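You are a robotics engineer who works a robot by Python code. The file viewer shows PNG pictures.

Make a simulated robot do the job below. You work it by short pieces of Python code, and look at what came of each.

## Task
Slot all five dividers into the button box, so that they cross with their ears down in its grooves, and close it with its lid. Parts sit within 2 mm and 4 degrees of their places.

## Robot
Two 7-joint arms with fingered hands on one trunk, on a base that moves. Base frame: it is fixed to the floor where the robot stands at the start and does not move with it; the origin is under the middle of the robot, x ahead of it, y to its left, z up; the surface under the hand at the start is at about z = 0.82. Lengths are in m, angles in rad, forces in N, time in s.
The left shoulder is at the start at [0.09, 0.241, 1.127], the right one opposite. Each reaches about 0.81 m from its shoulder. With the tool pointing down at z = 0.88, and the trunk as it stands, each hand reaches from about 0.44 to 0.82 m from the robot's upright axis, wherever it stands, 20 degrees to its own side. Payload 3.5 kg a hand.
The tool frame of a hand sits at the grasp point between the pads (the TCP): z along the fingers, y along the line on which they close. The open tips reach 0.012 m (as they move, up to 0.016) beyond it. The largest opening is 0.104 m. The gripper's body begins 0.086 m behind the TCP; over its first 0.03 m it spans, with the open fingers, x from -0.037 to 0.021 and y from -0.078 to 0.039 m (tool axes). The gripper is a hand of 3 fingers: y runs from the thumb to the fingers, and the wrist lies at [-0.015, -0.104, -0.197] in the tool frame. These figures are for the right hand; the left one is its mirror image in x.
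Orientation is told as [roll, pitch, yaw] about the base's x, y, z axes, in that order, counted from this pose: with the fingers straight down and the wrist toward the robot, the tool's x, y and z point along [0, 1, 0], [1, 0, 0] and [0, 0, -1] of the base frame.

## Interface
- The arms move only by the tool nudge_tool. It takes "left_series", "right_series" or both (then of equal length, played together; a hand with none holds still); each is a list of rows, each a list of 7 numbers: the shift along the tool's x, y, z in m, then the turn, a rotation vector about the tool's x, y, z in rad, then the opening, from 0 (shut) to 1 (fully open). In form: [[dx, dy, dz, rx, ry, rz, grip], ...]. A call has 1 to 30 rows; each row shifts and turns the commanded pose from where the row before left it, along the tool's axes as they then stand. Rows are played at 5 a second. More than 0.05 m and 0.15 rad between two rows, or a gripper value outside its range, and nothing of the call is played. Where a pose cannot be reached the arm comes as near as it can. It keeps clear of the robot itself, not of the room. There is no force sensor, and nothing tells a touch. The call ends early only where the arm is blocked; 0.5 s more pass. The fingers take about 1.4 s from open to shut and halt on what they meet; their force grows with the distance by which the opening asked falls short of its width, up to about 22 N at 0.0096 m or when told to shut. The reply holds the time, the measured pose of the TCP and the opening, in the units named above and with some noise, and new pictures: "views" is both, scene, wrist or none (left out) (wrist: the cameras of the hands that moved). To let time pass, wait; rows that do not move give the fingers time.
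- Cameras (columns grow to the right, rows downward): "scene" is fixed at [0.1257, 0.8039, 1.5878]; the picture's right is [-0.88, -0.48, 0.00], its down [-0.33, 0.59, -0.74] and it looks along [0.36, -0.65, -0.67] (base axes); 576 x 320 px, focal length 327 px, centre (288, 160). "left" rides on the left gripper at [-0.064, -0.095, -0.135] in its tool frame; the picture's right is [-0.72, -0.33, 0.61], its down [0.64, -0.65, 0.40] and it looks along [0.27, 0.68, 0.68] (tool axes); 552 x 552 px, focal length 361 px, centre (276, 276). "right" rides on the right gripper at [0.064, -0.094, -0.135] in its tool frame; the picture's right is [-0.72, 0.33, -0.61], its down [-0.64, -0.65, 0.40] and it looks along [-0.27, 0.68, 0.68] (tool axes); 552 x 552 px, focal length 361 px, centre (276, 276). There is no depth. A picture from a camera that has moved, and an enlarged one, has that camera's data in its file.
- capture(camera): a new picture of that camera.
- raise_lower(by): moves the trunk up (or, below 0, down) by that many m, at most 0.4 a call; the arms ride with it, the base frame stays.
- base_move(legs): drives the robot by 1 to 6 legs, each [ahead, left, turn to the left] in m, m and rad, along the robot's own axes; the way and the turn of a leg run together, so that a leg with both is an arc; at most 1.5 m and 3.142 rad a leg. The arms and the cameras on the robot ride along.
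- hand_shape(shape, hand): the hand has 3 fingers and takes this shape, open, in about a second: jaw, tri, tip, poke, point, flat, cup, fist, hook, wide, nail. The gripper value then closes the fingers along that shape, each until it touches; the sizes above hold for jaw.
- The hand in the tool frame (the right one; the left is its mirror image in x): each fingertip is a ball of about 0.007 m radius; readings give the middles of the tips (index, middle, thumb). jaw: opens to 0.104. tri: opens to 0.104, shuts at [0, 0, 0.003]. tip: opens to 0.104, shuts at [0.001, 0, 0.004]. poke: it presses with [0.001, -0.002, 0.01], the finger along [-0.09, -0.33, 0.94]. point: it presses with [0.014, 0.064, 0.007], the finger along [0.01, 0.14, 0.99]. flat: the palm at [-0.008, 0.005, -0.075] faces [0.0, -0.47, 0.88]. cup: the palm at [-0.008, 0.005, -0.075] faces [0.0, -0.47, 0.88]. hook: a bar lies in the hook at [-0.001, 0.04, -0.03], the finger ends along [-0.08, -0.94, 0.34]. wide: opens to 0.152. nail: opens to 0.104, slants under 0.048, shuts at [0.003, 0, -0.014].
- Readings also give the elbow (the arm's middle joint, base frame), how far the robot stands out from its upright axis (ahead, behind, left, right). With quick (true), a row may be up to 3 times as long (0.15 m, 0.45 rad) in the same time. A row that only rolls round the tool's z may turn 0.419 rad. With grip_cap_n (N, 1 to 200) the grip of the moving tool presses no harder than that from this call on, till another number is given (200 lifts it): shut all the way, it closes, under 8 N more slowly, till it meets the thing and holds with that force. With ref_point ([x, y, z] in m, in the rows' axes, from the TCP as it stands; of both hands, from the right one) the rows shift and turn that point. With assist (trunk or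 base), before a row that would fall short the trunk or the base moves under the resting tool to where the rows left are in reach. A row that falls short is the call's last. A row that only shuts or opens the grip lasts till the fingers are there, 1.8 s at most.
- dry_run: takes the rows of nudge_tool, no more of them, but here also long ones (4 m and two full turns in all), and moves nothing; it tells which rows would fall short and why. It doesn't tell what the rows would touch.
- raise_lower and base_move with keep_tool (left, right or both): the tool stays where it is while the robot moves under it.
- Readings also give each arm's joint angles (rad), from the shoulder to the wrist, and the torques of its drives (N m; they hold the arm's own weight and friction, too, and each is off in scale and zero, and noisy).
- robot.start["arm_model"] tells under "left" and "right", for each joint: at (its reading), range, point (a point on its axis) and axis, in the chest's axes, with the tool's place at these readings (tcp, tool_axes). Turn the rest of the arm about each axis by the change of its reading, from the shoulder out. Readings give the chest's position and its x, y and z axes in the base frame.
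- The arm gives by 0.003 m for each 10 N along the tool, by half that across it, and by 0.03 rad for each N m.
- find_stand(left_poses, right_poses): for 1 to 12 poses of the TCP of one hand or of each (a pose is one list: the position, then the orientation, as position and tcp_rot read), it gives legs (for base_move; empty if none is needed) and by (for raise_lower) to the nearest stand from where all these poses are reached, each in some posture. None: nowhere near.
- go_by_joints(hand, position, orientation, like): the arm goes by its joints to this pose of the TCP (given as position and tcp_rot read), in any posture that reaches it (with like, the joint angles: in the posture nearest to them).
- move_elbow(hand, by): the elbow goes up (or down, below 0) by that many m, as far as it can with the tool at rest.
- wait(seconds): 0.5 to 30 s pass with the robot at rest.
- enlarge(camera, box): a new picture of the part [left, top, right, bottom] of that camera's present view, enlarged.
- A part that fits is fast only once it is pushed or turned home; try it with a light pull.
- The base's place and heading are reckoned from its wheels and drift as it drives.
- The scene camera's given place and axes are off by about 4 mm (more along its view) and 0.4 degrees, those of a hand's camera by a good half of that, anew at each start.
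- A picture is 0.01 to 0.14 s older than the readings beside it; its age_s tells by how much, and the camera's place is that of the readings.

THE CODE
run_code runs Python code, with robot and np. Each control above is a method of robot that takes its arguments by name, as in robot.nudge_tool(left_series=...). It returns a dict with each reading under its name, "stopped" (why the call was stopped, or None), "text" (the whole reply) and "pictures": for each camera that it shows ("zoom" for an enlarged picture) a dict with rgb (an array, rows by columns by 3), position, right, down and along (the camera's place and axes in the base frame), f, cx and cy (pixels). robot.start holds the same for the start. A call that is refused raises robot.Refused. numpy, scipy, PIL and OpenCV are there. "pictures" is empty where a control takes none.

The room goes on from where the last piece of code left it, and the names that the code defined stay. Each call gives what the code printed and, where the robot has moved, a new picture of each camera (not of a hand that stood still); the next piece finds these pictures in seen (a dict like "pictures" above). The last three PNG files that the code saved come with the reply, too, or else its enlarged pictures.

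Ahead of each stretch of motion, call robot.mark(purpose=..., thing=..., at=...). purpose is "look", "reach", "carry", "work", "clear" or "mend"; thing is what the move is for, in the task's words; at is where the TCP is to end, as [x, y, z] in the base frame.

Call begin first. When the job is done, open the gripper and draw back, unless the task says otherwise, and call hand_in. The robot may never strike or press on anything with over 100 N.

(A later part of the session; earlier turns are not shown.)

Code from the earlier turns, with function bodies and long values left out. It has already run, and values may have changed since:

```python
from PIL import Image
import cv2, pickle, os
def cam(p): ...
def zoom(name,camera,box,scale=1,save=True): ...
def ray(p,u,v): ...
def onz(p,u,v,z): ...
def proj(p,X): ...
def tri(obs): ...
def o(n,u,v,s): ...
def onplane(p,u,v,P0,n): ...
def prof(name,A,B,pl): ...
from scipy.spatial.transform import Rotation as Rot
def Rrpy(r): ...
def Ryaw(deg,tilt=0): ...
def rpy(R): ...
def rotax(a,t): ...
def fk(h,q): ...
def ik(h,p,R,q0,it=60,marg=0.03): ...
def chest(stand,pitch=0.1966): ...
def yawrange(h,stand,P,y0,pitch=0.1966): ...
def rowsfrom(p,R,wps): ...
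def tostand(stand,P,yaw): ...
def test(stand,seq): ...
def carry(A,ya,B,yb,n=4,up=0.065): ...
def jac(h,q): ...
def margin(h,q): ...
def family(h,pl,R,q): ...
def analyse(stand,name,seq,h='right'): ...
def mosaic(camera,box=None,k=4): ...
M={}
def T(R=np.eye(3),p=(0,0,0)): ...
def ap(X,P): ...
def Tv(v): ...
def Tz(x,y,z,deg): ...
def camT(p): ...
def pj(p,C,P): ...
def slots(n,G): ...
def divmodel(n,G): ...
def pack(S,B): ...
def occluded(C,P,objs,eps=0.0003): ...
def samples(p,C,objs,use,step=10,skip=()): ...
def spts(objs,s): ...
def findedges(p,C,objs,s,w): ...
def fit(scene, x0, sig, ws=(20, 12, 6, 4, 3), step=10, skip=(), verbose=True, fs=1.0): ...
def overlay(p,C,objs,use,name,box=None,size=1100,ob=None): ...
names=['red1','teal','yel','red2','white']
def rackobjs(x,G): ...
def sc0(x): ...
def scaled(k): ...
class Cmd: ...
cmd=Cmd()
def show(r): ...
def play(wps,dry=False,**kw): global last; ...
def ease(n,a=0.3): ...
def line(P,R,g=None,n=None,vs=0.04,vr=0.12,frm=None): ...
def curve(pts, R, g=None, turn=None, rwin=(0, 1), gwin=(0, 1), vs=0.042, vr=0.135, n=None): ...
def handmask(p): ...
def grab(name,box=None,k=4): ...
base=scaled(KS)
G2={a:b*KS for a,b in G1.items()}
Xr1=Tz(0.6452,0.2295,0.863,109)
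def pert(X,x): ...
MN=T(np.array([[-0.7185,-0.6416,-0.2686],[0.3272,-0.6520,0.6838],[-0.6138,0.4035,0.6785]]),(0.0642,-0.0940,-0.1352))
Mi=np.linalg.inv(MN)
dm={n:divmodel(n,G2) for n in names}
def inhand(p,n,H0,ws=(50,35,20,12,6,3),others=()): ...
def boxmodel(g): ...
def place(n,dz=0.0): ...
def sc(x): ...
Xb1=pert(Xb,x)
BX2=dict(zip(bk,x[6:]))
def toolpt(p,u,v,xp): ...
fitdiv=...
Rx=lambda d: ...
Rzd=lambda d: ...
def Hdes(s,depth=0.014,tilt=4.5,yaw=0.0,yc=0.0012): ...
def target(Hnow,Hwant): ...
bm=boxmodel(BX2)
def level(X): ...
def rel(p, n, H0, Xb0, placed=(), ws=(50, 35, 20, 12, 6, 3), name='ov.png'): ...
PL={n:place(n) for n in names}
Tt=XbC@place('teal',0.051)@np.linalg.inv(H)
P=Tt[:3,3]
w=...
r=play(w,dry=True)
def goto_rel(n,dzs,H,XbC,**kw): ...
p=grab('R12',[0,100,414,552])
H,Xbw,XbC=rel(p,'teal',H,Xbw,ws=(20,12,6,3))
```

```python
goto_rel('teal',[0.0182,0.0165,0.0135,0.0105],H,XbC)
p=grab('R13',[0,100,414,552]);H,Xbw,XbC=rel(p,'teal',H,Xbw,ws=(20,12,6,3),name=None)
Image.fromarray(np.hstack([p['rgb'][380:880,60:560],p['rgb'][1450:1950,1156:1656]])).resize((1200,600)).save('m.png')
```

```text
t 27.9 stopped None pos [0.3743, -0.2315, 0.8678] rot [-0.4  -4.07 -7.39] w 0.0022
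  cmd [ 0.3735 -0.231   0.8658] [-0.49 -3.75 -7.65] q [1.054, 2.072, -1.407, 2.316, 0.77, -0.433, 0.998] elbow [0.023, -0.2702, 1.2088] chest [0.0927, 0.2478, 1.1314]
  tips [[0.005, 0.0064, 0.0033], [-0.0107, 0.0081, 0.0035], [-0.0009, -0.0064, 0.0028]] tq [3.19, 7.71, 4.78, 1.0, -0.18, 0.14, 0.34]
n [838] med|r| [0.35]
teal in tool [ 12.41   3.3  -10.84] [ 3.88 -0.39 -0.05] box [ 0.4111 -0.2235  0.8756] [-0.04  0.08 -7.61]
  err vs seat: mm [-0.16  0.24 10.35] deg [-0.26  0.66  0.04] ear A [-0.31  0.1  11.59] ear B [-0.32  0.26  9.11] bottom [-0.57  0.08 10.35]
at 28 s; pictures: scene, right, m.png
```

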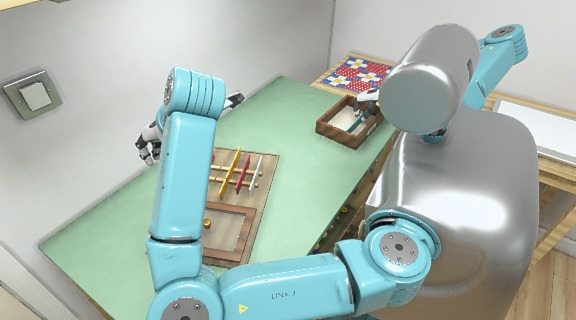

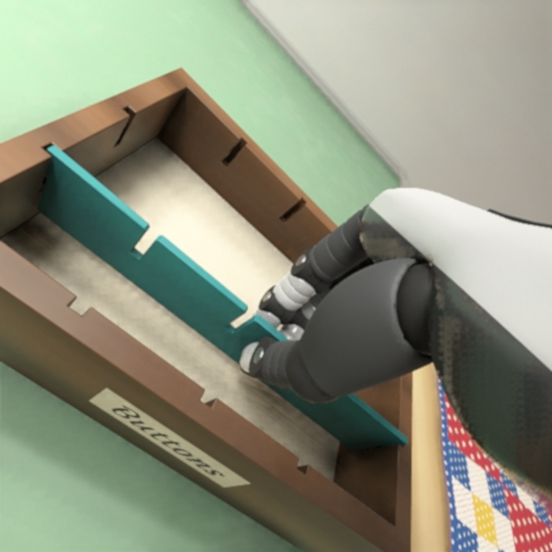

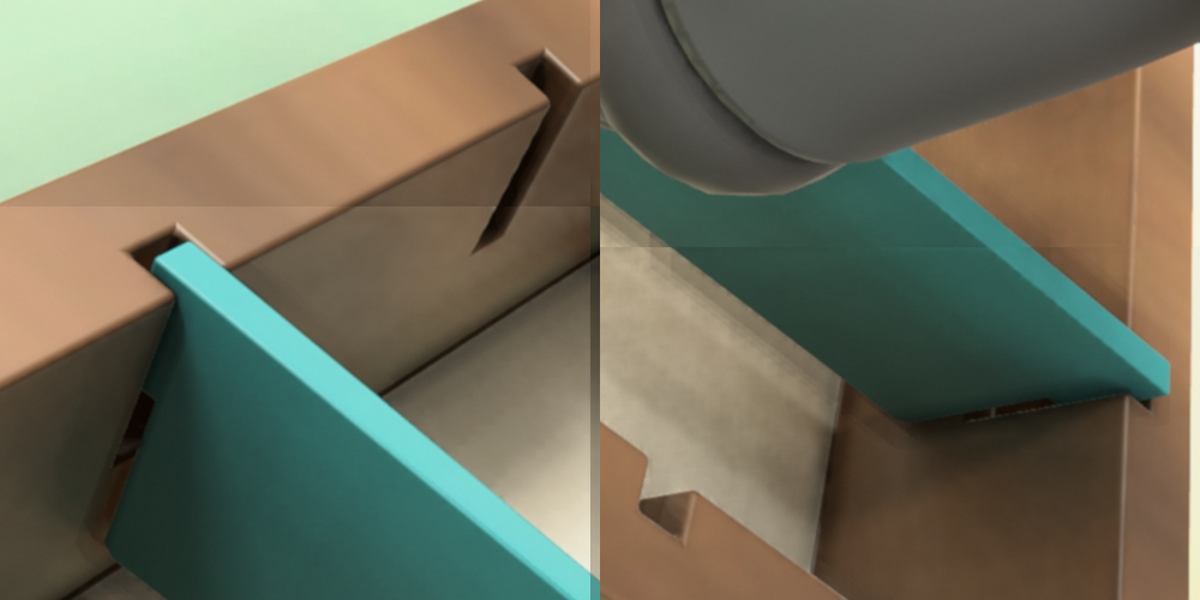

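```python
goto_rel('teal',[0.008,0.004,0.001,-0.0012],H,XbC)
p=grab('R14',[0,60,460,552]);H,Xbw,XbC=rel(p,'teal',H,Xbw,ws=(20,12,6,3))
```

```text
t 29.2 stopped None pos [0.3742, -0.2318, 0.8556] rot [ 0.06 -3.72 -7.51] w 0.0022
  cmd [ 0.3737 -0.2308  0.8541] [ 0.17 -3.49 -7.74] q [1.072, 2.046, -1.449, 2.297, 0.728, -0.428, 1.021] elbow [0.0279, -0.2724, 1.2023] chest [0.0925, 0.2479, 1.1314]
  tips [[0.005, 0.0064, 0.0033], [-0.0113, 0.0078, 0.0028], [-0.0009, -0.0064, 0.0028]] tq [1.74, 7.11, 4.64, 1.24, -0.01, -0.03, 0.11]
n [821] med|r| [0.38]
teal in tool [ 12.33   3.43 -11.15] [ 4.29 -0.22 -0.08] box [ 0.4108 -0.2221  0.8758] [-0.12  0.17 -7.52]
  err vs seat: mm [-0.4  -0.32 -0.  ] deg [0.35 0.11 0.09] ear A [-0.42 -0.4   0.21] ear B [-0.42 -0.07 -0.21] bottom [-0.47 -0.1  -0.  ]
at 29 s; pictures: scene, right, ov.png
```

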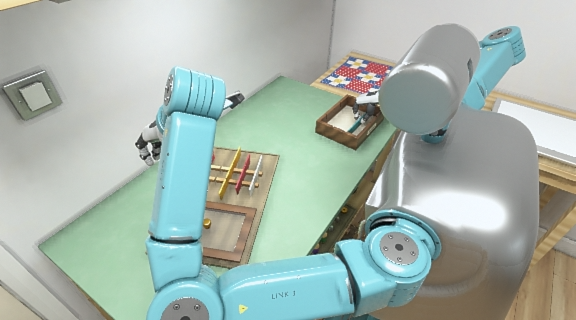

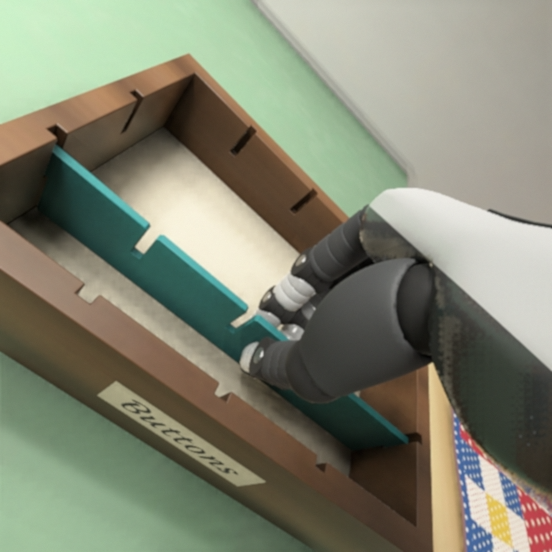

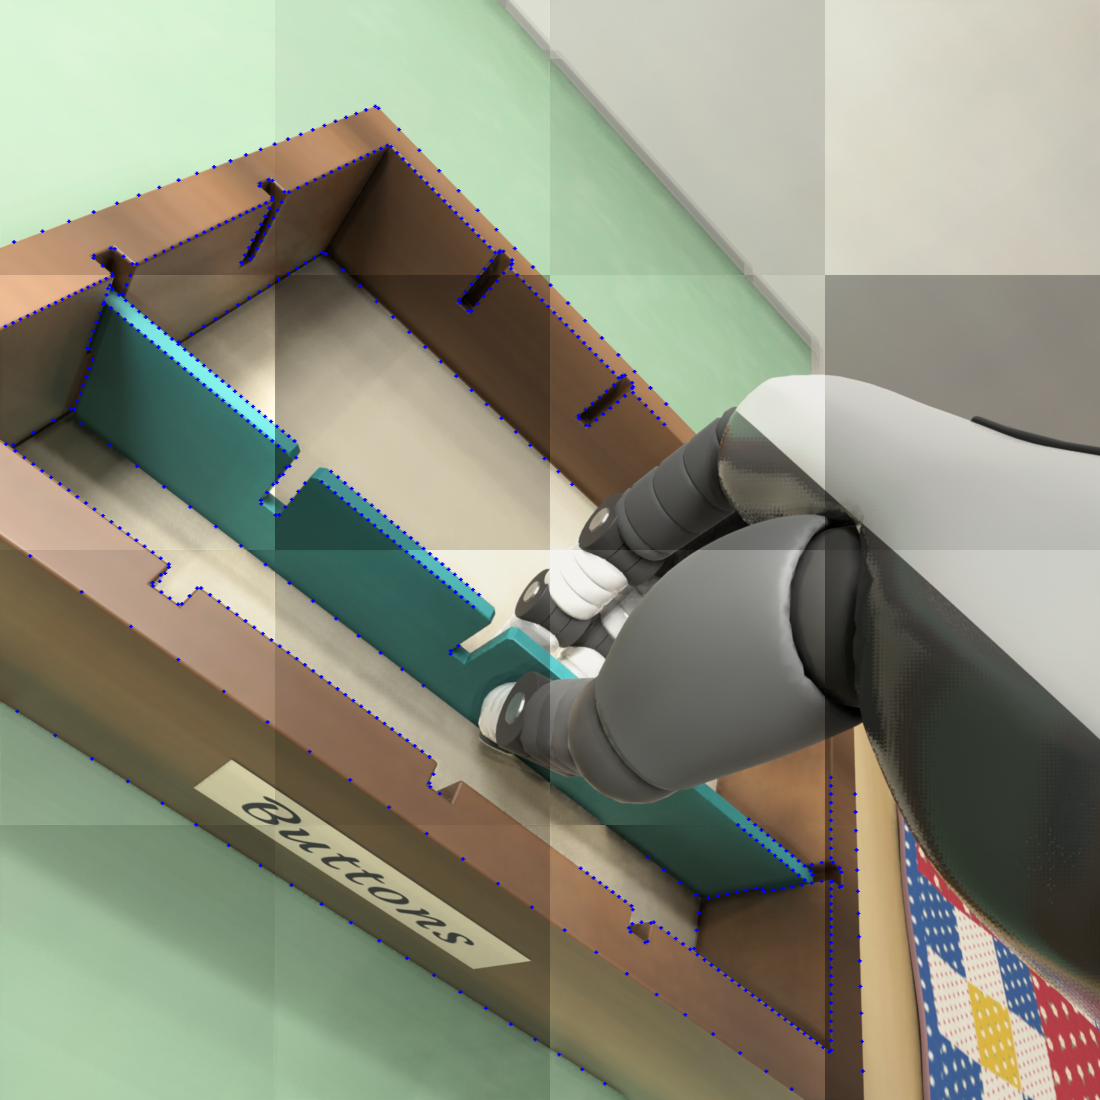

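```python
PL['teal']=place('teal')
p=M['R2'];Xr2=pert(Xr1,[0.002,0.0011,-0.0014,*np.radians([-0.1382,-0.0712,0.186])])
XrC=level(p['cmd']@MN@np.linalg.inv(camT(p))@Xr2);Xrw=level(Xr2);print(XrC[:3,3])
RK={n:Y for n,(m,Y) in zip(names,base)}
def Hdes(s,depth=0.014,tilt=4.0,yaw=0.0,yc=0.0023):
    return T(np.eye(3),(0,yc,0.0035))@T(Rx(tilt)@Rzd(yaw)@np.diag([1,-1,-1.]),(0,0,0))@T(np.eye(3),(-s,0,depth))
SG=dict(red1=-0.002,red2=0.004,yel=0.021,white=0.010)
def release(g=0.14):
    return [(cmd.p.copy(),cmd.R,g)]
def leave_to(n,turn=None,via=([0.52,-0.15,0.95],[0.63,0.12,0.945]),rwin=(0.12,0.9),dry=False,g=0.16,up=0.94):
    Tt=T(np.eye(3),(0,0,0.036))@XrC@RK[n]@np.linalg.inv(Hdes(SG[n]));P=Tt[:3,3]
    w0=release();g0=cmd.g;cmd.g=0.14
    w=curve([cmd.p+[0,0,0.04],[cmd.p[0],cmd.p[1],up]]+list(via)+[P+[0,0,0.04],P],Tt[:3,:3],g=g,turn=turn,rwin=rwin)
    cmd.g=g0
    return w0,w,P
w0,w,P=leave_to('red1')
print(np.array([x[0] for x in w]))
r=play(w0+w,dry=True)
if 'every row' in r['text']:
    robot.mark(purpose='clear',thing='teal divider',at=[0.374,-0.231,0.93])
    play(w0)
    robot.mark(purpose='reach',thing='red divider',at=[float(P[0]),float(P[1]),0.852])
    play(w)
    p=grab('R15',[0,138,414,552])
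    X,Hh=fitdiv(p,'red1',Xrw@RK['red1'],sig=(0.003,0.04),others=[(dm[k],Xrw@RK[k]) for k in('yel',)])
    overlay(*fitdiv.sc,'ov.png',size=900)
    zoom('k','scene',[305,94,401,152],1.5)
```

```text
[0.6466 0.2274 0.8605]
[[ 0.3737 -0.2308  0.8656]
 [ 0.3737 -0.2308  0.8904]
 [ 0.3774 -0.2287  0.9265]
 [ 0.4098 -0.2108  0.9404]
 [ 0.4446 -0.1916  0.9448]
 [ 0.4773 -0.1688  0.9468]
 [ 0.505  -0.1399  0.9479]
 [ 0.5284 -0.1074  0.9483]
 [ 0.5484 -0.0727  0.9483]
 [ 0.5658 -0.0367  0.9479]
 [ 0.5813  0.0002  0.9472]
 [ 0.597   0.037   0.9462]
 [ 0.6136  0.0734  0.9448]
 [ 0.6313  0.1093  0.9428]
 [ 0.6504  0.1444  0.9402]
 [ 0.6714  0.1783  0.9365]
 [ 0.6942  0.2106  0.9302]
 [ 0.714   0.2386  0.9162]
 [ 0.7229  0.251   0.8971]
 [ 0.7239  0.2525  0.8858]]
21 rows: every row is in reach
t 30.6 stopped None pos [0.374, -0.2316, 0.8555] rot [ 0.06 -3.67 -7.51] w 0.0154
  cmd [ 0.3737 -0.2308  0.8541] [ 0.17 -3.49 -7.74] q [1.072, 2.044, -1.45, 2.297, 0.726, -0.428, 1.023] elbow [0.0275, -0.2731, 1.1991] chest [0.0927, 0.2478, 1.1314]
  tips [[0.0059, 0.0138, 0.0035], [-0.0107, 0.0142, 0.004], [0.0007, -0.0158, 0.0029]] tq [2.94, 8.24, 4.69, 1.38, -0.09, 0.15, 0.2]
t 35.1 stopped None pos [0.7238, 0.2516, 0.8876] rot [ 0.06 -3.9  19.25] w 0.0184
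  cmd [0.7239 0.2525 0.8858] [ 0.   -4.   19.27] q [1.395, -0.003, -0.942, 0.934, 0.6, -1.138, 0.428] elbow [0.3986, 0.0307, 1.0351] chest [0.0925, 0.2478, 1.1318]
  tips [[0.0063, 0.0151, 0.0037], [-0.0104, 0.0162, 0.0045], [-0.0001, -0.0162, 0.003]] tq [15.43, -2.02, 3.86, 5.66, -0.09, 0.31, 0.24]
n [155] med|r| [0.19]
red1 world [0.7294 0.2586 0.8627] [  6.57  -0.1  109.17] | in tool mm [ 4.22  5.53 26.18] [10.55  0.02  0.01]
at 35 s; pictures: scene, right, ov.png, k.png
```

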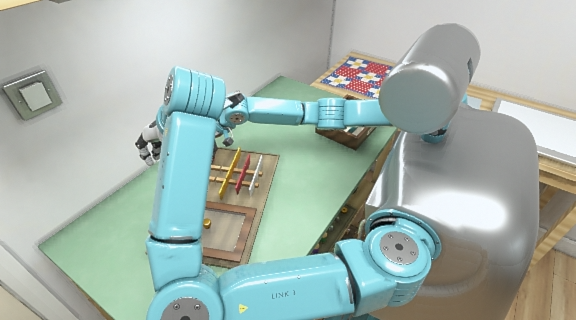

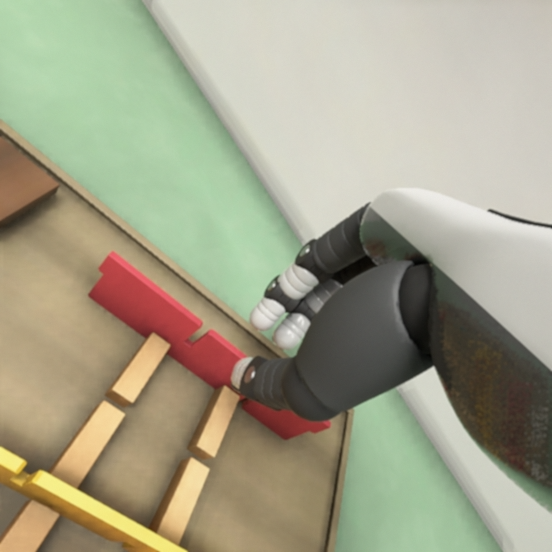

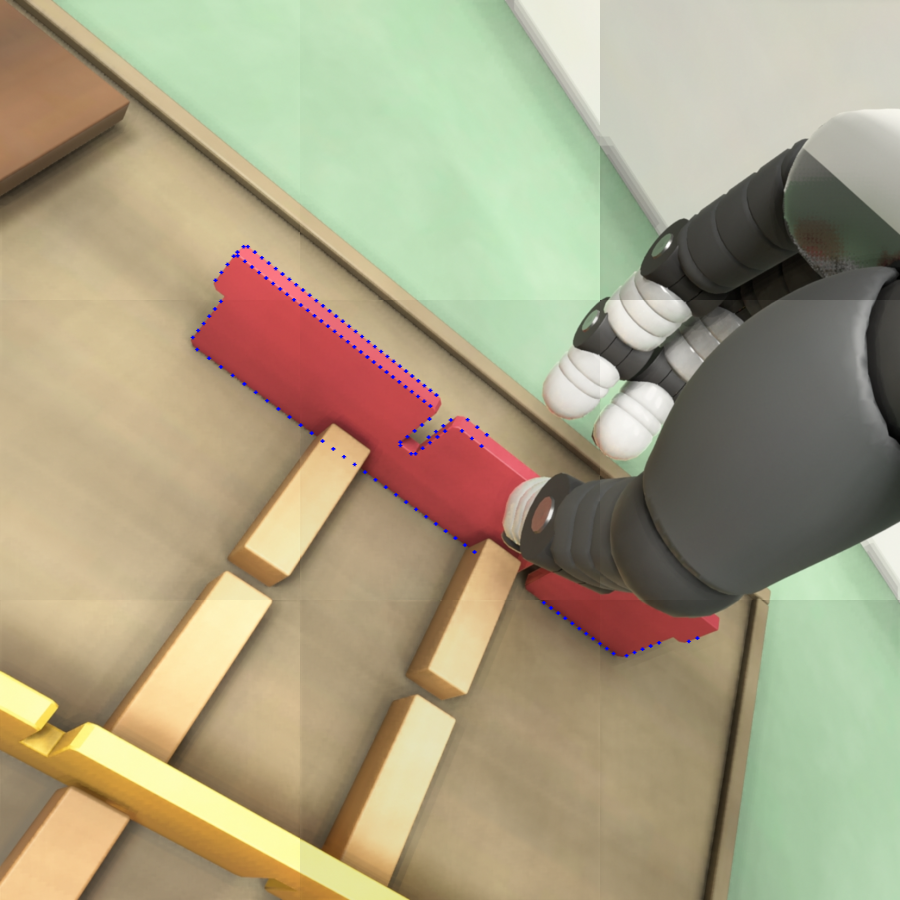

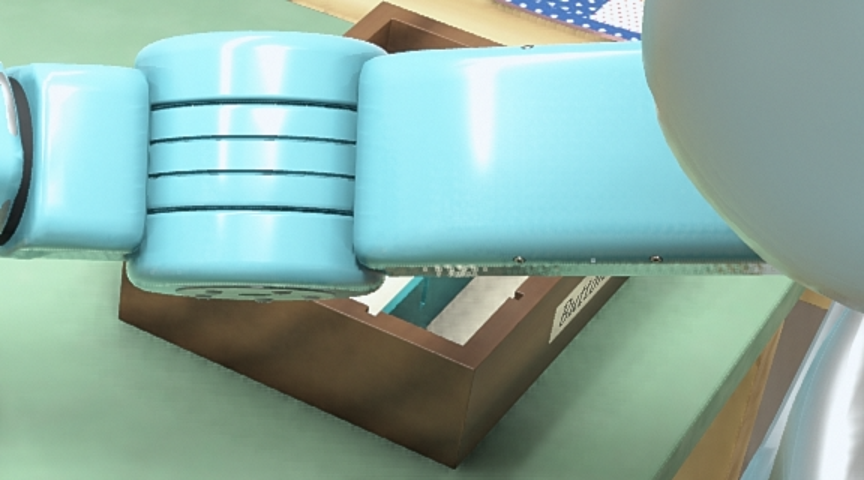

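```python
def pick(Hh,n,depth=0.014):
    Tg=target(Hh,Hdes(SG[n],depth=depth));upv=(T(cmd.R,cmd.p)@Hh)[:3,2];d=np.dot(cmd.p-Tg[:3,3],upv)
    rv=Rot.from_matrix(Tg[:3,:3]@cmd.R.T).as_rotvec()
    w=[(Tg[:3,3]+upv*d*a,Rot.from_rotvec(rv*f).as_matrix()@cmd.R,cmd.g) for a,f in((0.84,0.6),(0.55,1),(0.22,1),(0.0,1))]
    w+=[(Tg[:3,3],Tg[:3,:3],0.008)]
    play(w,grip_cap_n=8);return upv
upv=pick(Hh,'red1')
def handmask(p):
    k=p['f']/360.9;m=np.zeros(p['rgb'].shape[:2],np.uint8)
    poly=np.array([(552,215),(400,183),(358,203),(297,242),(246,305),(228,365),(232,392),(290,418),(335,420),(428,378),(470,470),(552,530)],float)
    cv2.fillPoly(m,[np.round((poly-276)*k+[p['cx'],p['cy']]).astype(np.int32)],1);return m>0
p=grab('R16',[0,100,414,514]);H=inhand(p,'red1',Hdes(SG['red1']))
overlay(*inhand.sc,'ov.png',size=900);
```

```text
t 37.6 stopped None pos [0.7274, 0.2567, 0.8513] rot [-0.06  2.52 19.19] w 0.0017
  cmd [0.7266 0.2558 0.8498] [ 0.02  2.55 19.27] q [1.482, -0.138, -1.038, 0.552, 0.768, -1.028, 0.307] elbow [0.4018, 0.073, 1.058] chest [0.0909, 0.2469, 1.1322]
  tips [[0.0061, 0.007, 0.0031], [-0.0113, 0.0068, 0.0046], [0.0001, -0.0079, 0.0041]] tq [15.44, -1.82, 2.44, 5.41, -0.06, 0.41, 0.23]
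n [157] med|r| [0.24]
red1 in tool: pos mm [  0.61   2.61 -11.35] rot deg [5.19 0.19 0.14] sd [0.05 0.11 0.14] [0.17 0.1  0.08]
at 38 s; pictures: scene, right, ov.png
```

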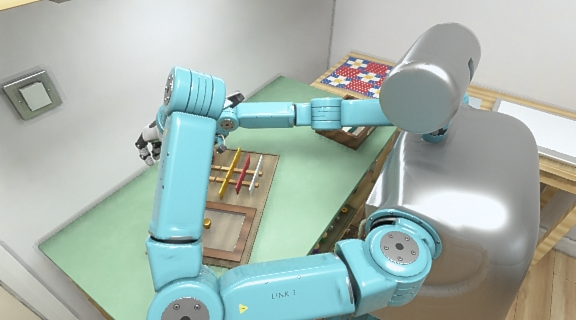

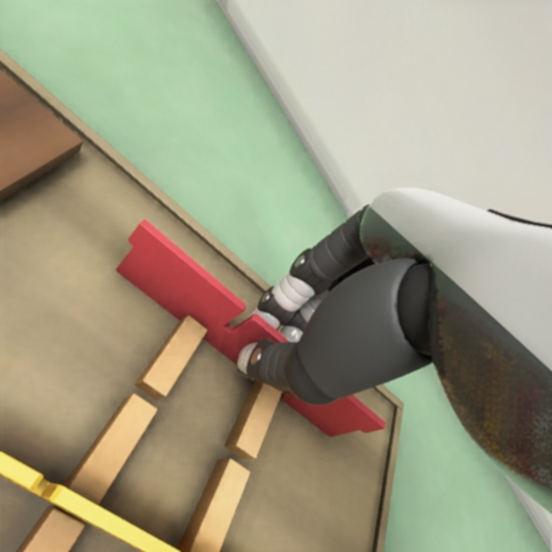

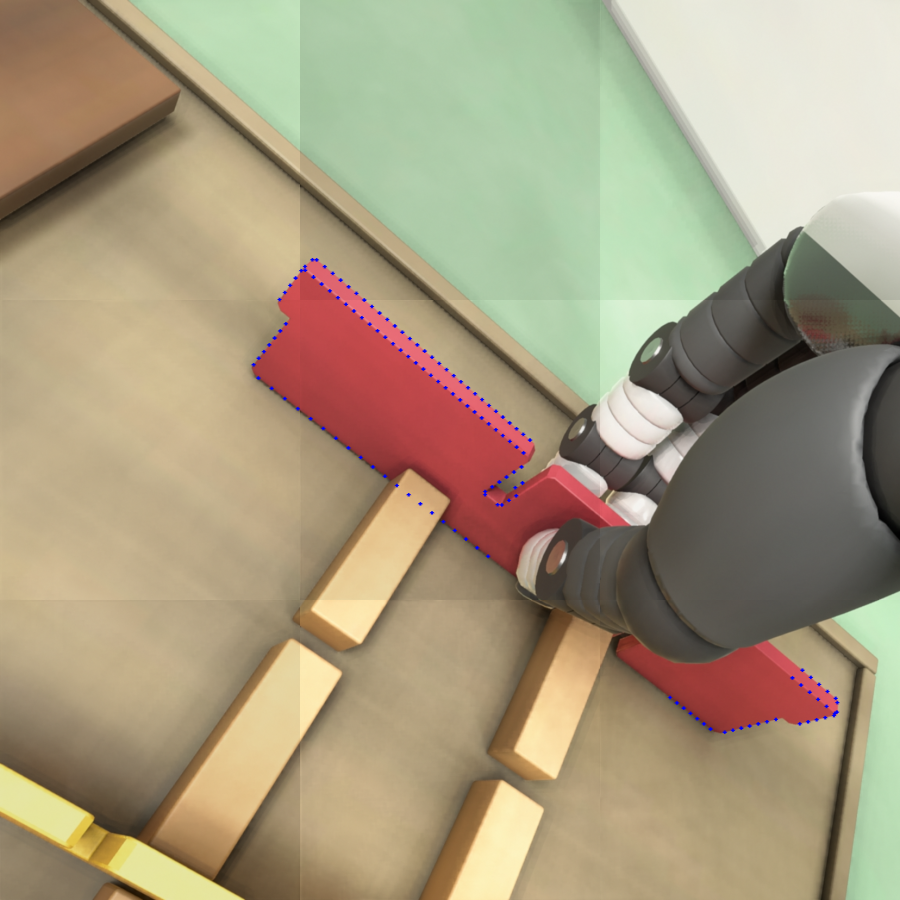

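```python
def carry_to(n,H,upv,turn,via=([0.66,0.10,0.935],[0.53,-0.11,0.93]),rwin=(0.1,0.9),dz=0.051,vs=0.036):
    Tt=XbC@place(n,dz)@np.linalg.inv(H);P=Tt[:3,3];P0=cmd.p.copy()
    w0=[(P0+upv*d,cmd.R,cmd.g) for d in(0.004,0.012)]
    cmd.p=P0+upv*0.012
    y0=np.degrees(Rot.from_matrix(Tt[:3,:3]@(Rzd(turn)@cmd.R).T).as_rotvec()[2])
    w=curve([P0+upv*0.03,P0+upv*0.03+[0,0,0.052]]+list(via)+[P+[0,0,0.022],P],Tt[:3,:3],turn=turn+y0,rwin=rwin,vs=vs)
    cmd.p=P0
    return w0+w,P
w,P=carry_to('red1',H,upv,-117)
print(np.array([[*x[0],*np.degrees(rpy(x[1]))] for x in w]))
r=play(w,dry=True)
```

```text
[[  0.727    0.2559   0.8538   0.0178   2.5531  19.2654]
 [  0.7279   0.2562   0.8617   0.0178   2.5531  19.2654]
 [  0.7287   0.2565   0.871    0.0178   2.5531  19.2654]
 [  0.7296   0.2569   0.8906   0.0178   2.5531  19.2654]
 [  0.727    0.2507   0.9183   0.0178   2.5531  19.2654]
 [  0.7156   0.225    0.9289  -0.0228   2.0882  12.19  ]
 [  0.7034   0.1976   0.9325  -0.0649   1.6062   4.8546]
 [  0.6911   0.17     0.9335  -0.1069   1.1242  -2.4804]
 [  0.6781   0.1428   0.9338  -0.149    0.6422  -9.8151]
 [  0.6645   0.1158   0.934   -0.191    0.1602 -17.1494]
 [  0.6502   0.0892   0.9339  -0.233   -0.3218 -24.4834]
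 [  0.6355   0.0629   0.9337  -0.2751  -0.8038 -31.817 ]
 [  0.6203   0.0368   0.9333  -0.3171  -1.2857 -39.1503]
 [  0.6047   0.0109   0.9329  -0.3592  -1.7677 -46.4832]
 [  0.5888  -0.0148   0.9323  -0.4013  -2.2497 -53.8157]
 [  0.5721  -0.0399   0.9316  -0.4434  -2.7317 -61.1479]
 [  0.5542  -0.0643   0.931   -0.4855  -3.2137 -68.4798]
 [  0.5349  -0.0874   0.9303  -0.5277  -3.6957 -75.8113]
 [  0.5136  -0.1088   0.9296  -0.5699  -4.1777 -83.1424]
 [  0.4898  -0.1274   0.9289  -0.6122  -4.6597 -90.4732]
 [  0.4629  -0.1414   0.9278  -0.6531  -5.1255 -97.5583]
 [  0.4362  -0.1539   0.9231  -0.6531  -5.1255 -97.5583]
 [  0.421   -0.161    0.9134  -0.6531  -5.1255 -97.5583]
 [  0.4183  -0.1623   0.9048  -0.6531  -5.1255 -97.5583]]
24 rows: every row is in reach
at 38 s; pictures: scene
```

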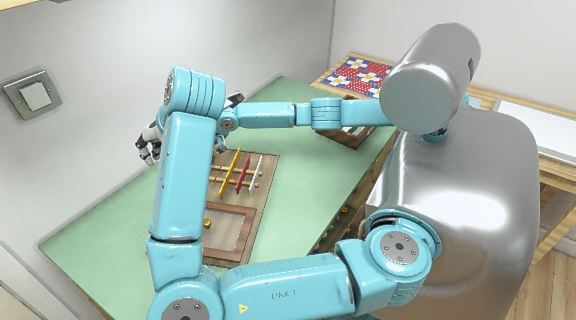

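```python
robot.mark(purpose='carry',thing='red divider',at=[float(P[0]),float(P[1]),0.854])
play(w)
p=grab('R17');H,Xbw,XbC=rel(p,'red1',H,Xbw,placed=['teal'])
```

```text
t 42.8 stopped None pos [0.418, -0.1621, 0.904] rot [ -0.86  -5.21 -97.69] w 0.0013
  cmd [ 0.4183 -0.1623  0.9048] [ -0.65  -5.13 -97.56] q [2.126, 1.126, -2.117, 2.197, 1.281, -1.986, 2.707] elbow [0.2579, -0.2547, 1.1652] chest [0.0936, 0.2479, 1.1314]
  tips [[0.0041, 0.0058, 0.0037], [-0.0105, 0.0052, 0.0035], [0.0001, -0.0079, 0.0041]] tq [9.17, -3.46, 4.82, 0.92, -0.22, -0.8, 0.15]
n [656] med|r| [0.33]
red1 in tool [  0.32   2.71 -11.32] [3.92 0.32 2.43] box [ 0.4094 -0.2247  0.8764] [ 0.04  0.04 -7.43]
  err vs seat: mm [ 1.62  2.53 48.98] deg [-1.41  0.33 -2.74] ear A [ 1.62  5.92 49.38] ear B [ 1.44 -1.52 48.58] bottom [ 1.4   1.67 48.99]
at 43 s; pictures: scene, right, ov.png
```

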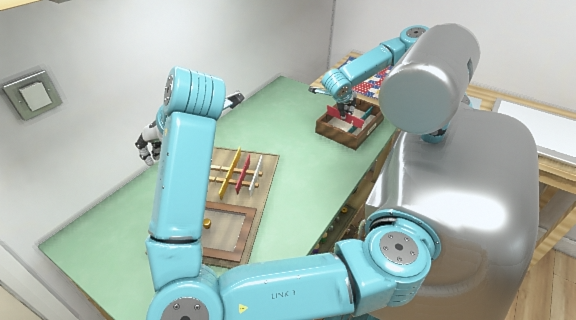

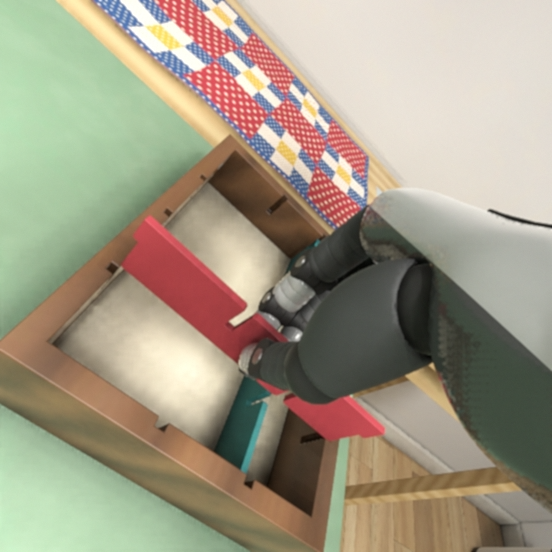

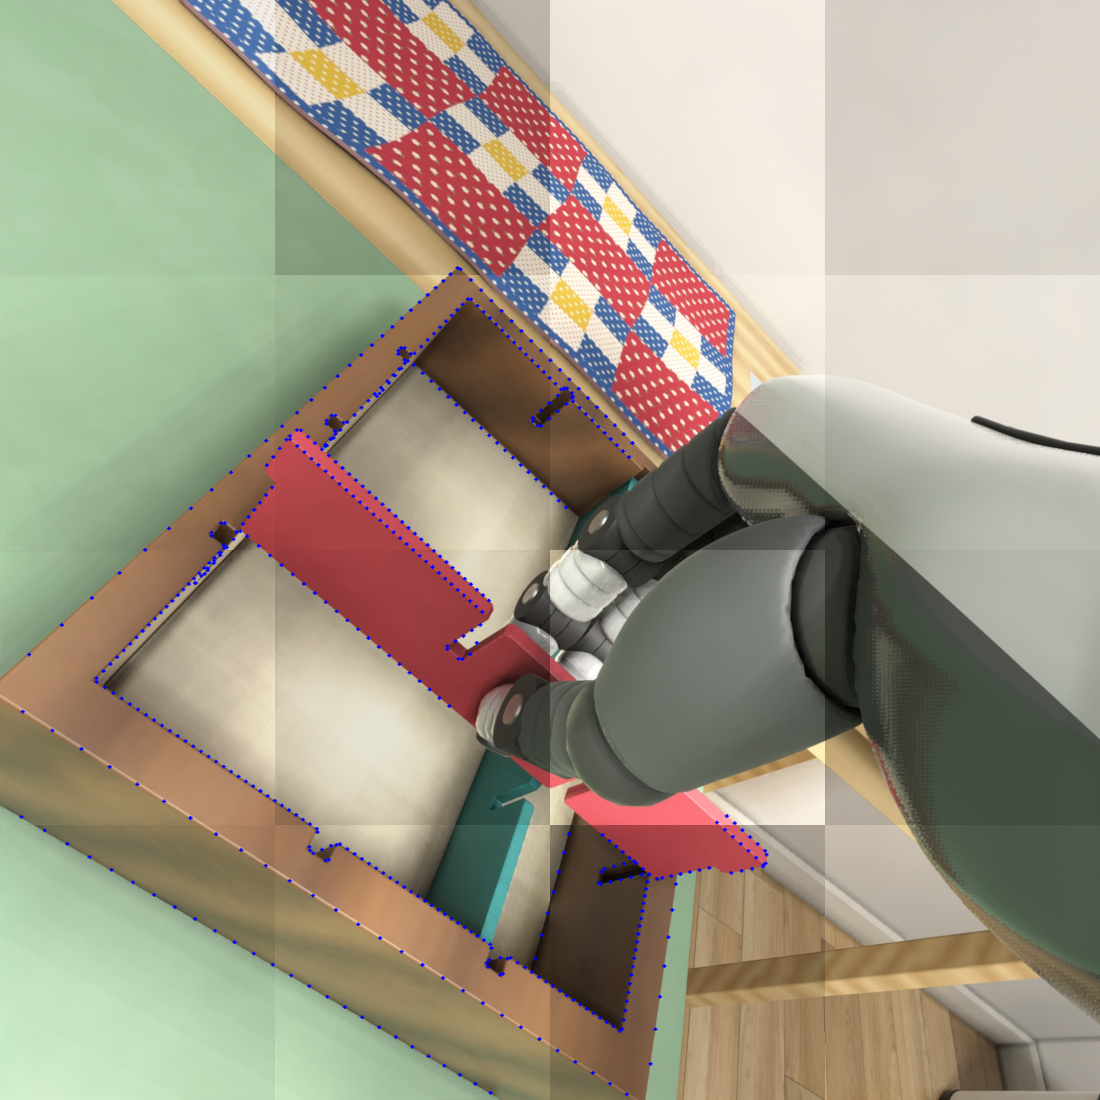

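```python
goto_rel('red1',[0.048,0.045,0.041,0.0383],H,XbC)
def placedfit(p,n,H,Xb_,placed,ws=(12,8,5,3)):
    C=camT(p);Tl=C@Mi;held=[(dm[n],Tl@H)] if n else []
    def sc(x): return [(p,C,[(dm[k],Xb_@place(k)@Tv(x[6*i:6*i+6])) for i,k in enumerate(placed)]+held+[(bm,Xb_)],range(len(placed)))]
    x=fit(sc,[0]*6*len(placed),[0.001,0.0005,0.0005,0.02,0.003,0.003]*len(placed),ws=ws,step=8)
    for i,k in enumerate(placed):
        print('  placed',k,(x[6*i:6*i+3]*1000).round(2),np.degrees(x[6*i+3:6*i+6]).round(2),'sd',(fit.sd[6*i:6*i+3]*1000).round(2));PL[k]=place(k)@Tv(x[6*i:6*i+6])
    placedfit.sc=sc(x)[0]
p=grab('R18',[0,100,414,552]);H,Xbw,XbC=rel(p,'red1',H,Xbw,placed=['teal'],ws=(20,12,6,3),name=None)
placedfit(p,'red1',H,Xbw,['teal'])
overlay(p,camT(p),placedfit.sc[2],[0,1,2],'ov.png',box=[200,300,1656,1800],size=1100);
```

```text
t 43.9 stopped None pos [0.416, -0.1647, 0.8962] rot [ -0.23  -3.9  -94.82] w 0.0013
  cmd [ 0.4165 -0.1643  0.8941] [ -0.29  -3.73 -94.85] q [2.142, 1.161, -2.162, 2.227, 1.225, -1.93, 2.667] elbow [0.2476, -0.2621, 1.1627] chest [0.0934, 0.248, 1.1316]
  tips [[0.0041, 0.0058, 0.0037], [-0.0105, 0.0052, 0.0035], [0.0001, -0.0079, 0.0041]] tq [8.5, -2.85, 4.53, 0.94, -0.31, -0.82, 0.2]
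n [688] med|r| [0.28]
red1 in tool [  0.35   2.67 -11.38] [3.9  0.3  2.44] box [ 0.4099 -0.2247  0.8762] [-0.02 -0.01 -7.53]
  err vs seat: mm [ 0.49 -0.28 39.36] deg [-0.01 -0.19  0.19] ear A [ 0.54 -0.54 39.1 ] ear B [ 0.54 -0.03 39.62] bottom [ 0.61 -0.29 39.36]
n [57] med|r| [0.43]
  placed teal [-0.27  0.16  0.02] [-0.09  0.    0.03] sd [0.36 0.29 0.42]
at 44 s; pictures: scene, right, ov.png
```

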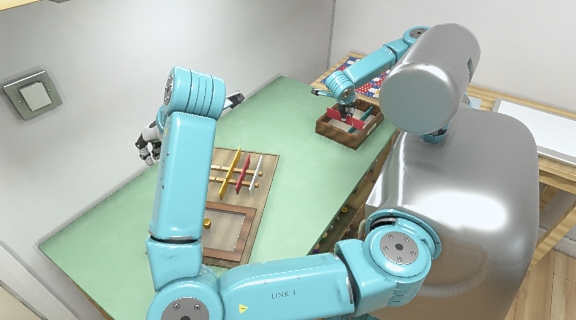

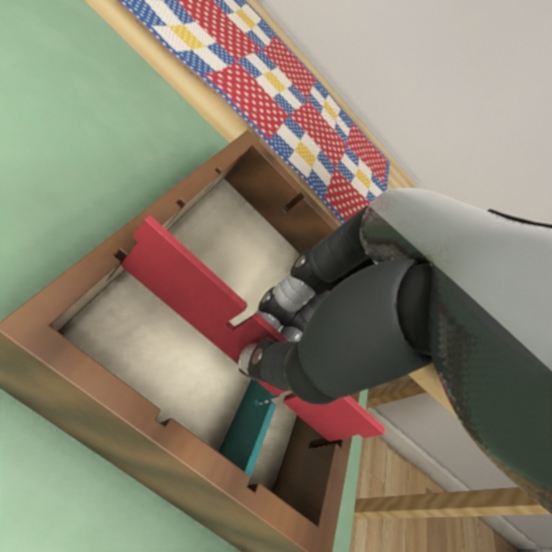

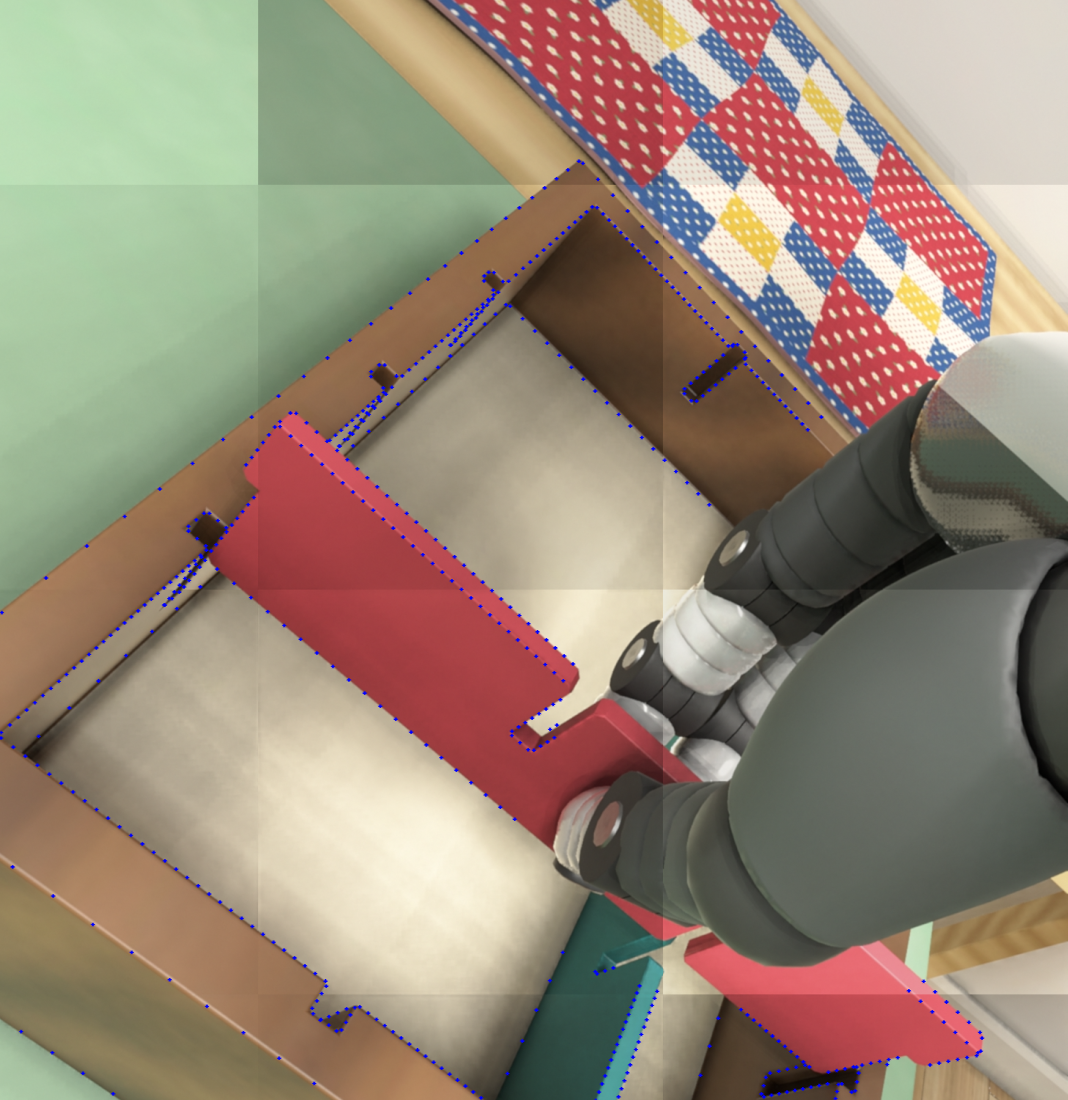

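```python
def blend(X0,X1,a):
    return T(Rot.from_rotvec(a*Rot.from_matrix(X1[:3,:3]@X0[:3,:3].T).as_rotvec()).as_matrix()@X0[:3,:3],X0[:3,3]*(1-a)+X1[:3,3]*a)
def descend(n,dzs,H,XbC,gain=0.7):
    # corrects only part of the measured error, the arm has some play
    now=np.linalg.inv(XbC)@T(cmd.R,cmd.p)@H;dz0=now[2,3]-place(n)[2,3];w=[]
    for dz in dzs:
        same=T(np.eye(3),(0,0,dz-dz0))@now
        Tt=XbC@blend(same,place(n,dz),gain)@np.linalg.inv(H);w.append((Tt[:3,3],Tt[:3,:3],cmd.g))
    return play(w)
descend('red1',[0.036,0.031,0.0265,0.0238],H,XbC)
p=grab('R19',[0,100,414,552]);H,Xbw,XbC=rel(p,'red1',H,Xbw,placed=['teal'],ws=(20,12,6,3),name=None)
def ends(p,n,H,name='m.png',r=220):
    Tl=camT(p)@Mi;L=(G2['Ll'] if n in('teal','yel') else G2['Ls'])/2;ims=[]
    for e in(1,-1):
        u,v=proj(p,ap(Tl@H,[e*(L-0.003),0,-0.013])).astype(int);Hh_,W=p['rgb'].shape[:2]
        u=int(np.clip(u,r,W-r));v=int(np.clip(v,r,Hh_-r));ims.append(p['rgb'][v-r:v+r,u-r:u+r])
    Image.fromarray(np.hstack(ims)).resize((1100,550),Image.BICUBIC).save(name)
ends(p,'red1',H)
```

```text
t 45.2 stopped None pos [0.4164, -0.1654, 0.8811] rot [ -0.34  -3.9  -94.82] w 0.0013
  cmd [ 0.4161 -0.164   0.8786] [ -0.42  -3.72 -94.97] q [2.1, 1.152, -2.173, 2.218, 1.196, -1.902, 2.688] elbow [0.2526, -0.2589, 1.1599] chest [0.0933, 0.2479, 1.1316]
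  tips [[0.0041, 0.0058, 0.0037], [-0.0105, 0.0052, 0.0035], [0.0001, -0.0079, 0.0041]] tq [8.54, -3.83, 5.18, 1.8, -0.11, -0.94, 0.25]
n [694] med|r| [0.3]
red1 in tool [  0.48   2.35 -11.77] [3.73 0.4  2.29] box [ 0.4092 -0.2242  0.8754] [ 0.1   0.1  -7.41]
  err vs seat: mm [ 0.27  0.41 24.58] deg [-0.15 -0.26  0.33] ear A [ 0.33 -0.08 24.22] ear B [ 0.33  0.83 24.93] bottom [ 0.43  0.32 24.58]
at 45 s; pictures: scene, right, m.png
```

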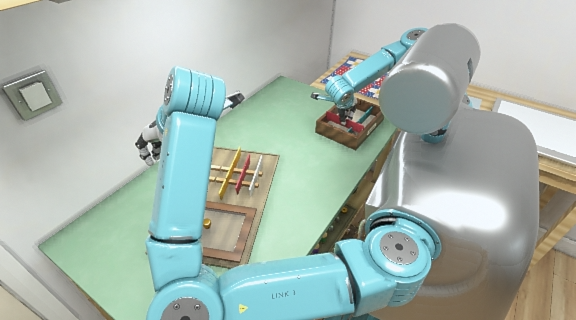

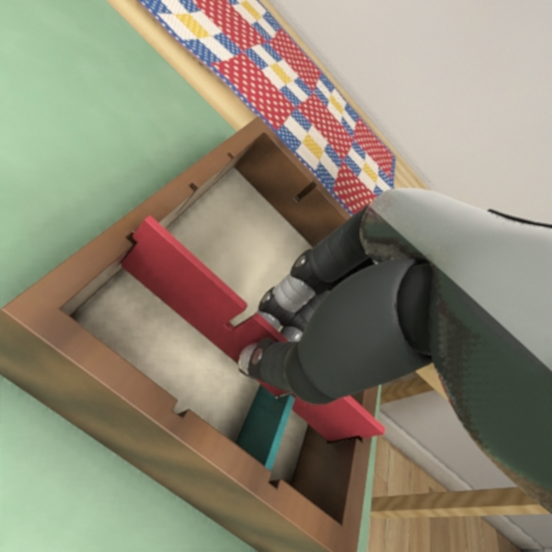

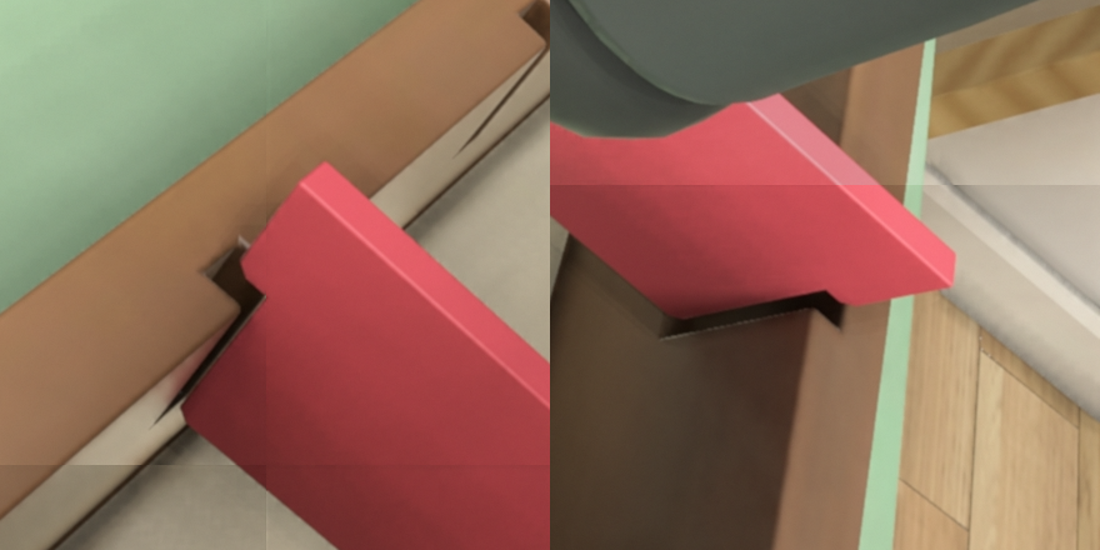

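```python
descend('red1',[0.0232,0.021,0.018,0.0145],H,XbC,0.7)
p=grab('R20',[0,100,414,552]);H,Xbw,XbC=rel(p,'red1',H,Xbw,placed=['teal'],ws=(20,12,6,3),name=None);ends(p,'red1',H)
```

```text
t 46.4 stopped None pos [0.4165, -0.1641, 0.872] rot [ -0.4   -3.5  -95.28] w 0.0014
  cmd [ 0.4158 -0.1642  0.8685] [ -0.6   -3.61 -95.19] q [2.073, 1.147, -2.175, 2.203, 1.189, -1.881, 2.697] elbow [0.2569, -0.256, 1.1526] chest [0.0932, 0.2482, 1.1316]
  tips [[0.0041, 0.0058, 0.0037], [-0.0105, 0.0052, 0.0035], [0.0001, -0.0079, 0.0041]] tq [7.27, -2.93, 3.67, 1.39, 0.14, -0.56, 0.11]
n [592] med|r| [0.37]
red1 in tool [  1.24   2.49 -12.3 ] [ 5.91 -0.91  2.27] box [ 0.4096 -0.2247  0.8749] [ 0.06 -0.02 -7.39]
  err vs seat: mm [ 1.67  0.59 16.29] deg [ 2.4   1.26 -0.17] ear A [ 1.39  1.36 18.02] ear B [ 1.35  0.97 14.59] bottom [ 0.89  2.07 16.33]
at 46 s; pictures: scene, right, m.png
```

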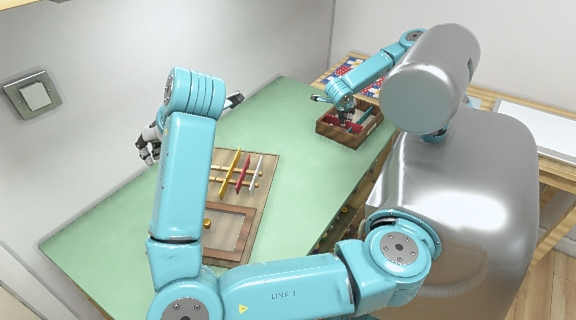

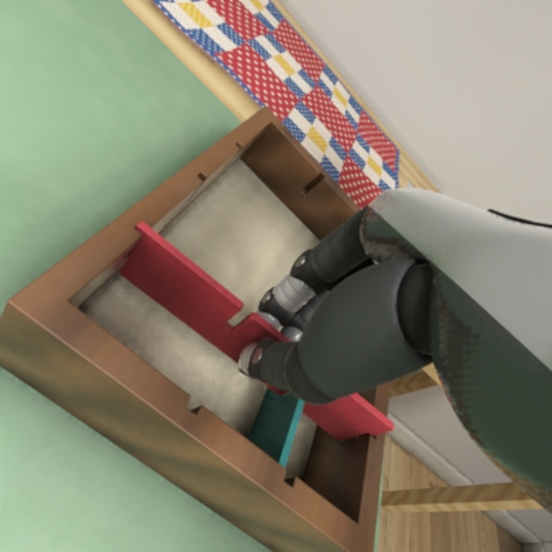

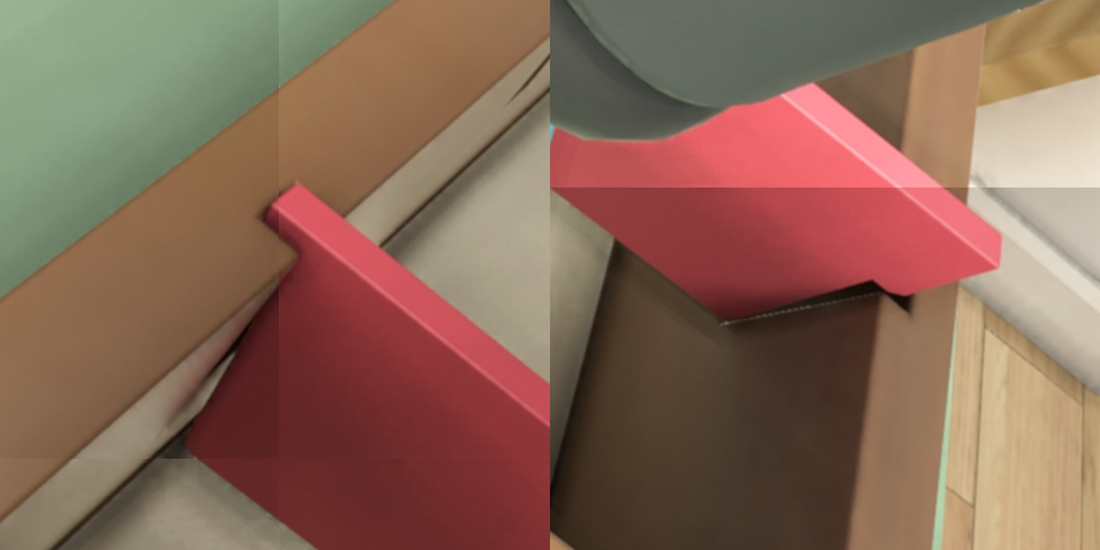

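```python
p=M['R20']
Hg=T(np.eye(3),(0,0,0.0035))@T(Rot.from_euler('y',-4,degrees=True).as_matrix())@T(np.eye(3),(0,0,-0.0035))@H
H,Xbw,XbC=rel(p,'red1',Hg,Xbw,placed=['teal'],ws=(40,30,20,12,6,3),name=None)
overlay(p,camT(p),rel.sc[2],[0,1,2],'ov.png',box=[300,350,1656,1700],size=1200);
zoom('k','right',[300,370,400,470],2);zoom('k2','scene',[305,94,401,152],2);
```

```text
n [695] med|r| [0.27]
red1 in tool [  1.75   2.7  -11.98] [ 4.23 -4.43  2.25] box [ 0.4096 -0.2247  0.8749] [ 0.06 -0.03 -7.39]
  err vs seat: mm [ 2.19  0.38 15.98] deg [ 0.66  4.75 -0.25] ear A [ 1.33  0.85 22.46] ear B [0.79 0.24 9.59] bottom [-0.74  0.8  16.1 ]
at 46 s; pictures: ov.png, k.png, k2.png
```

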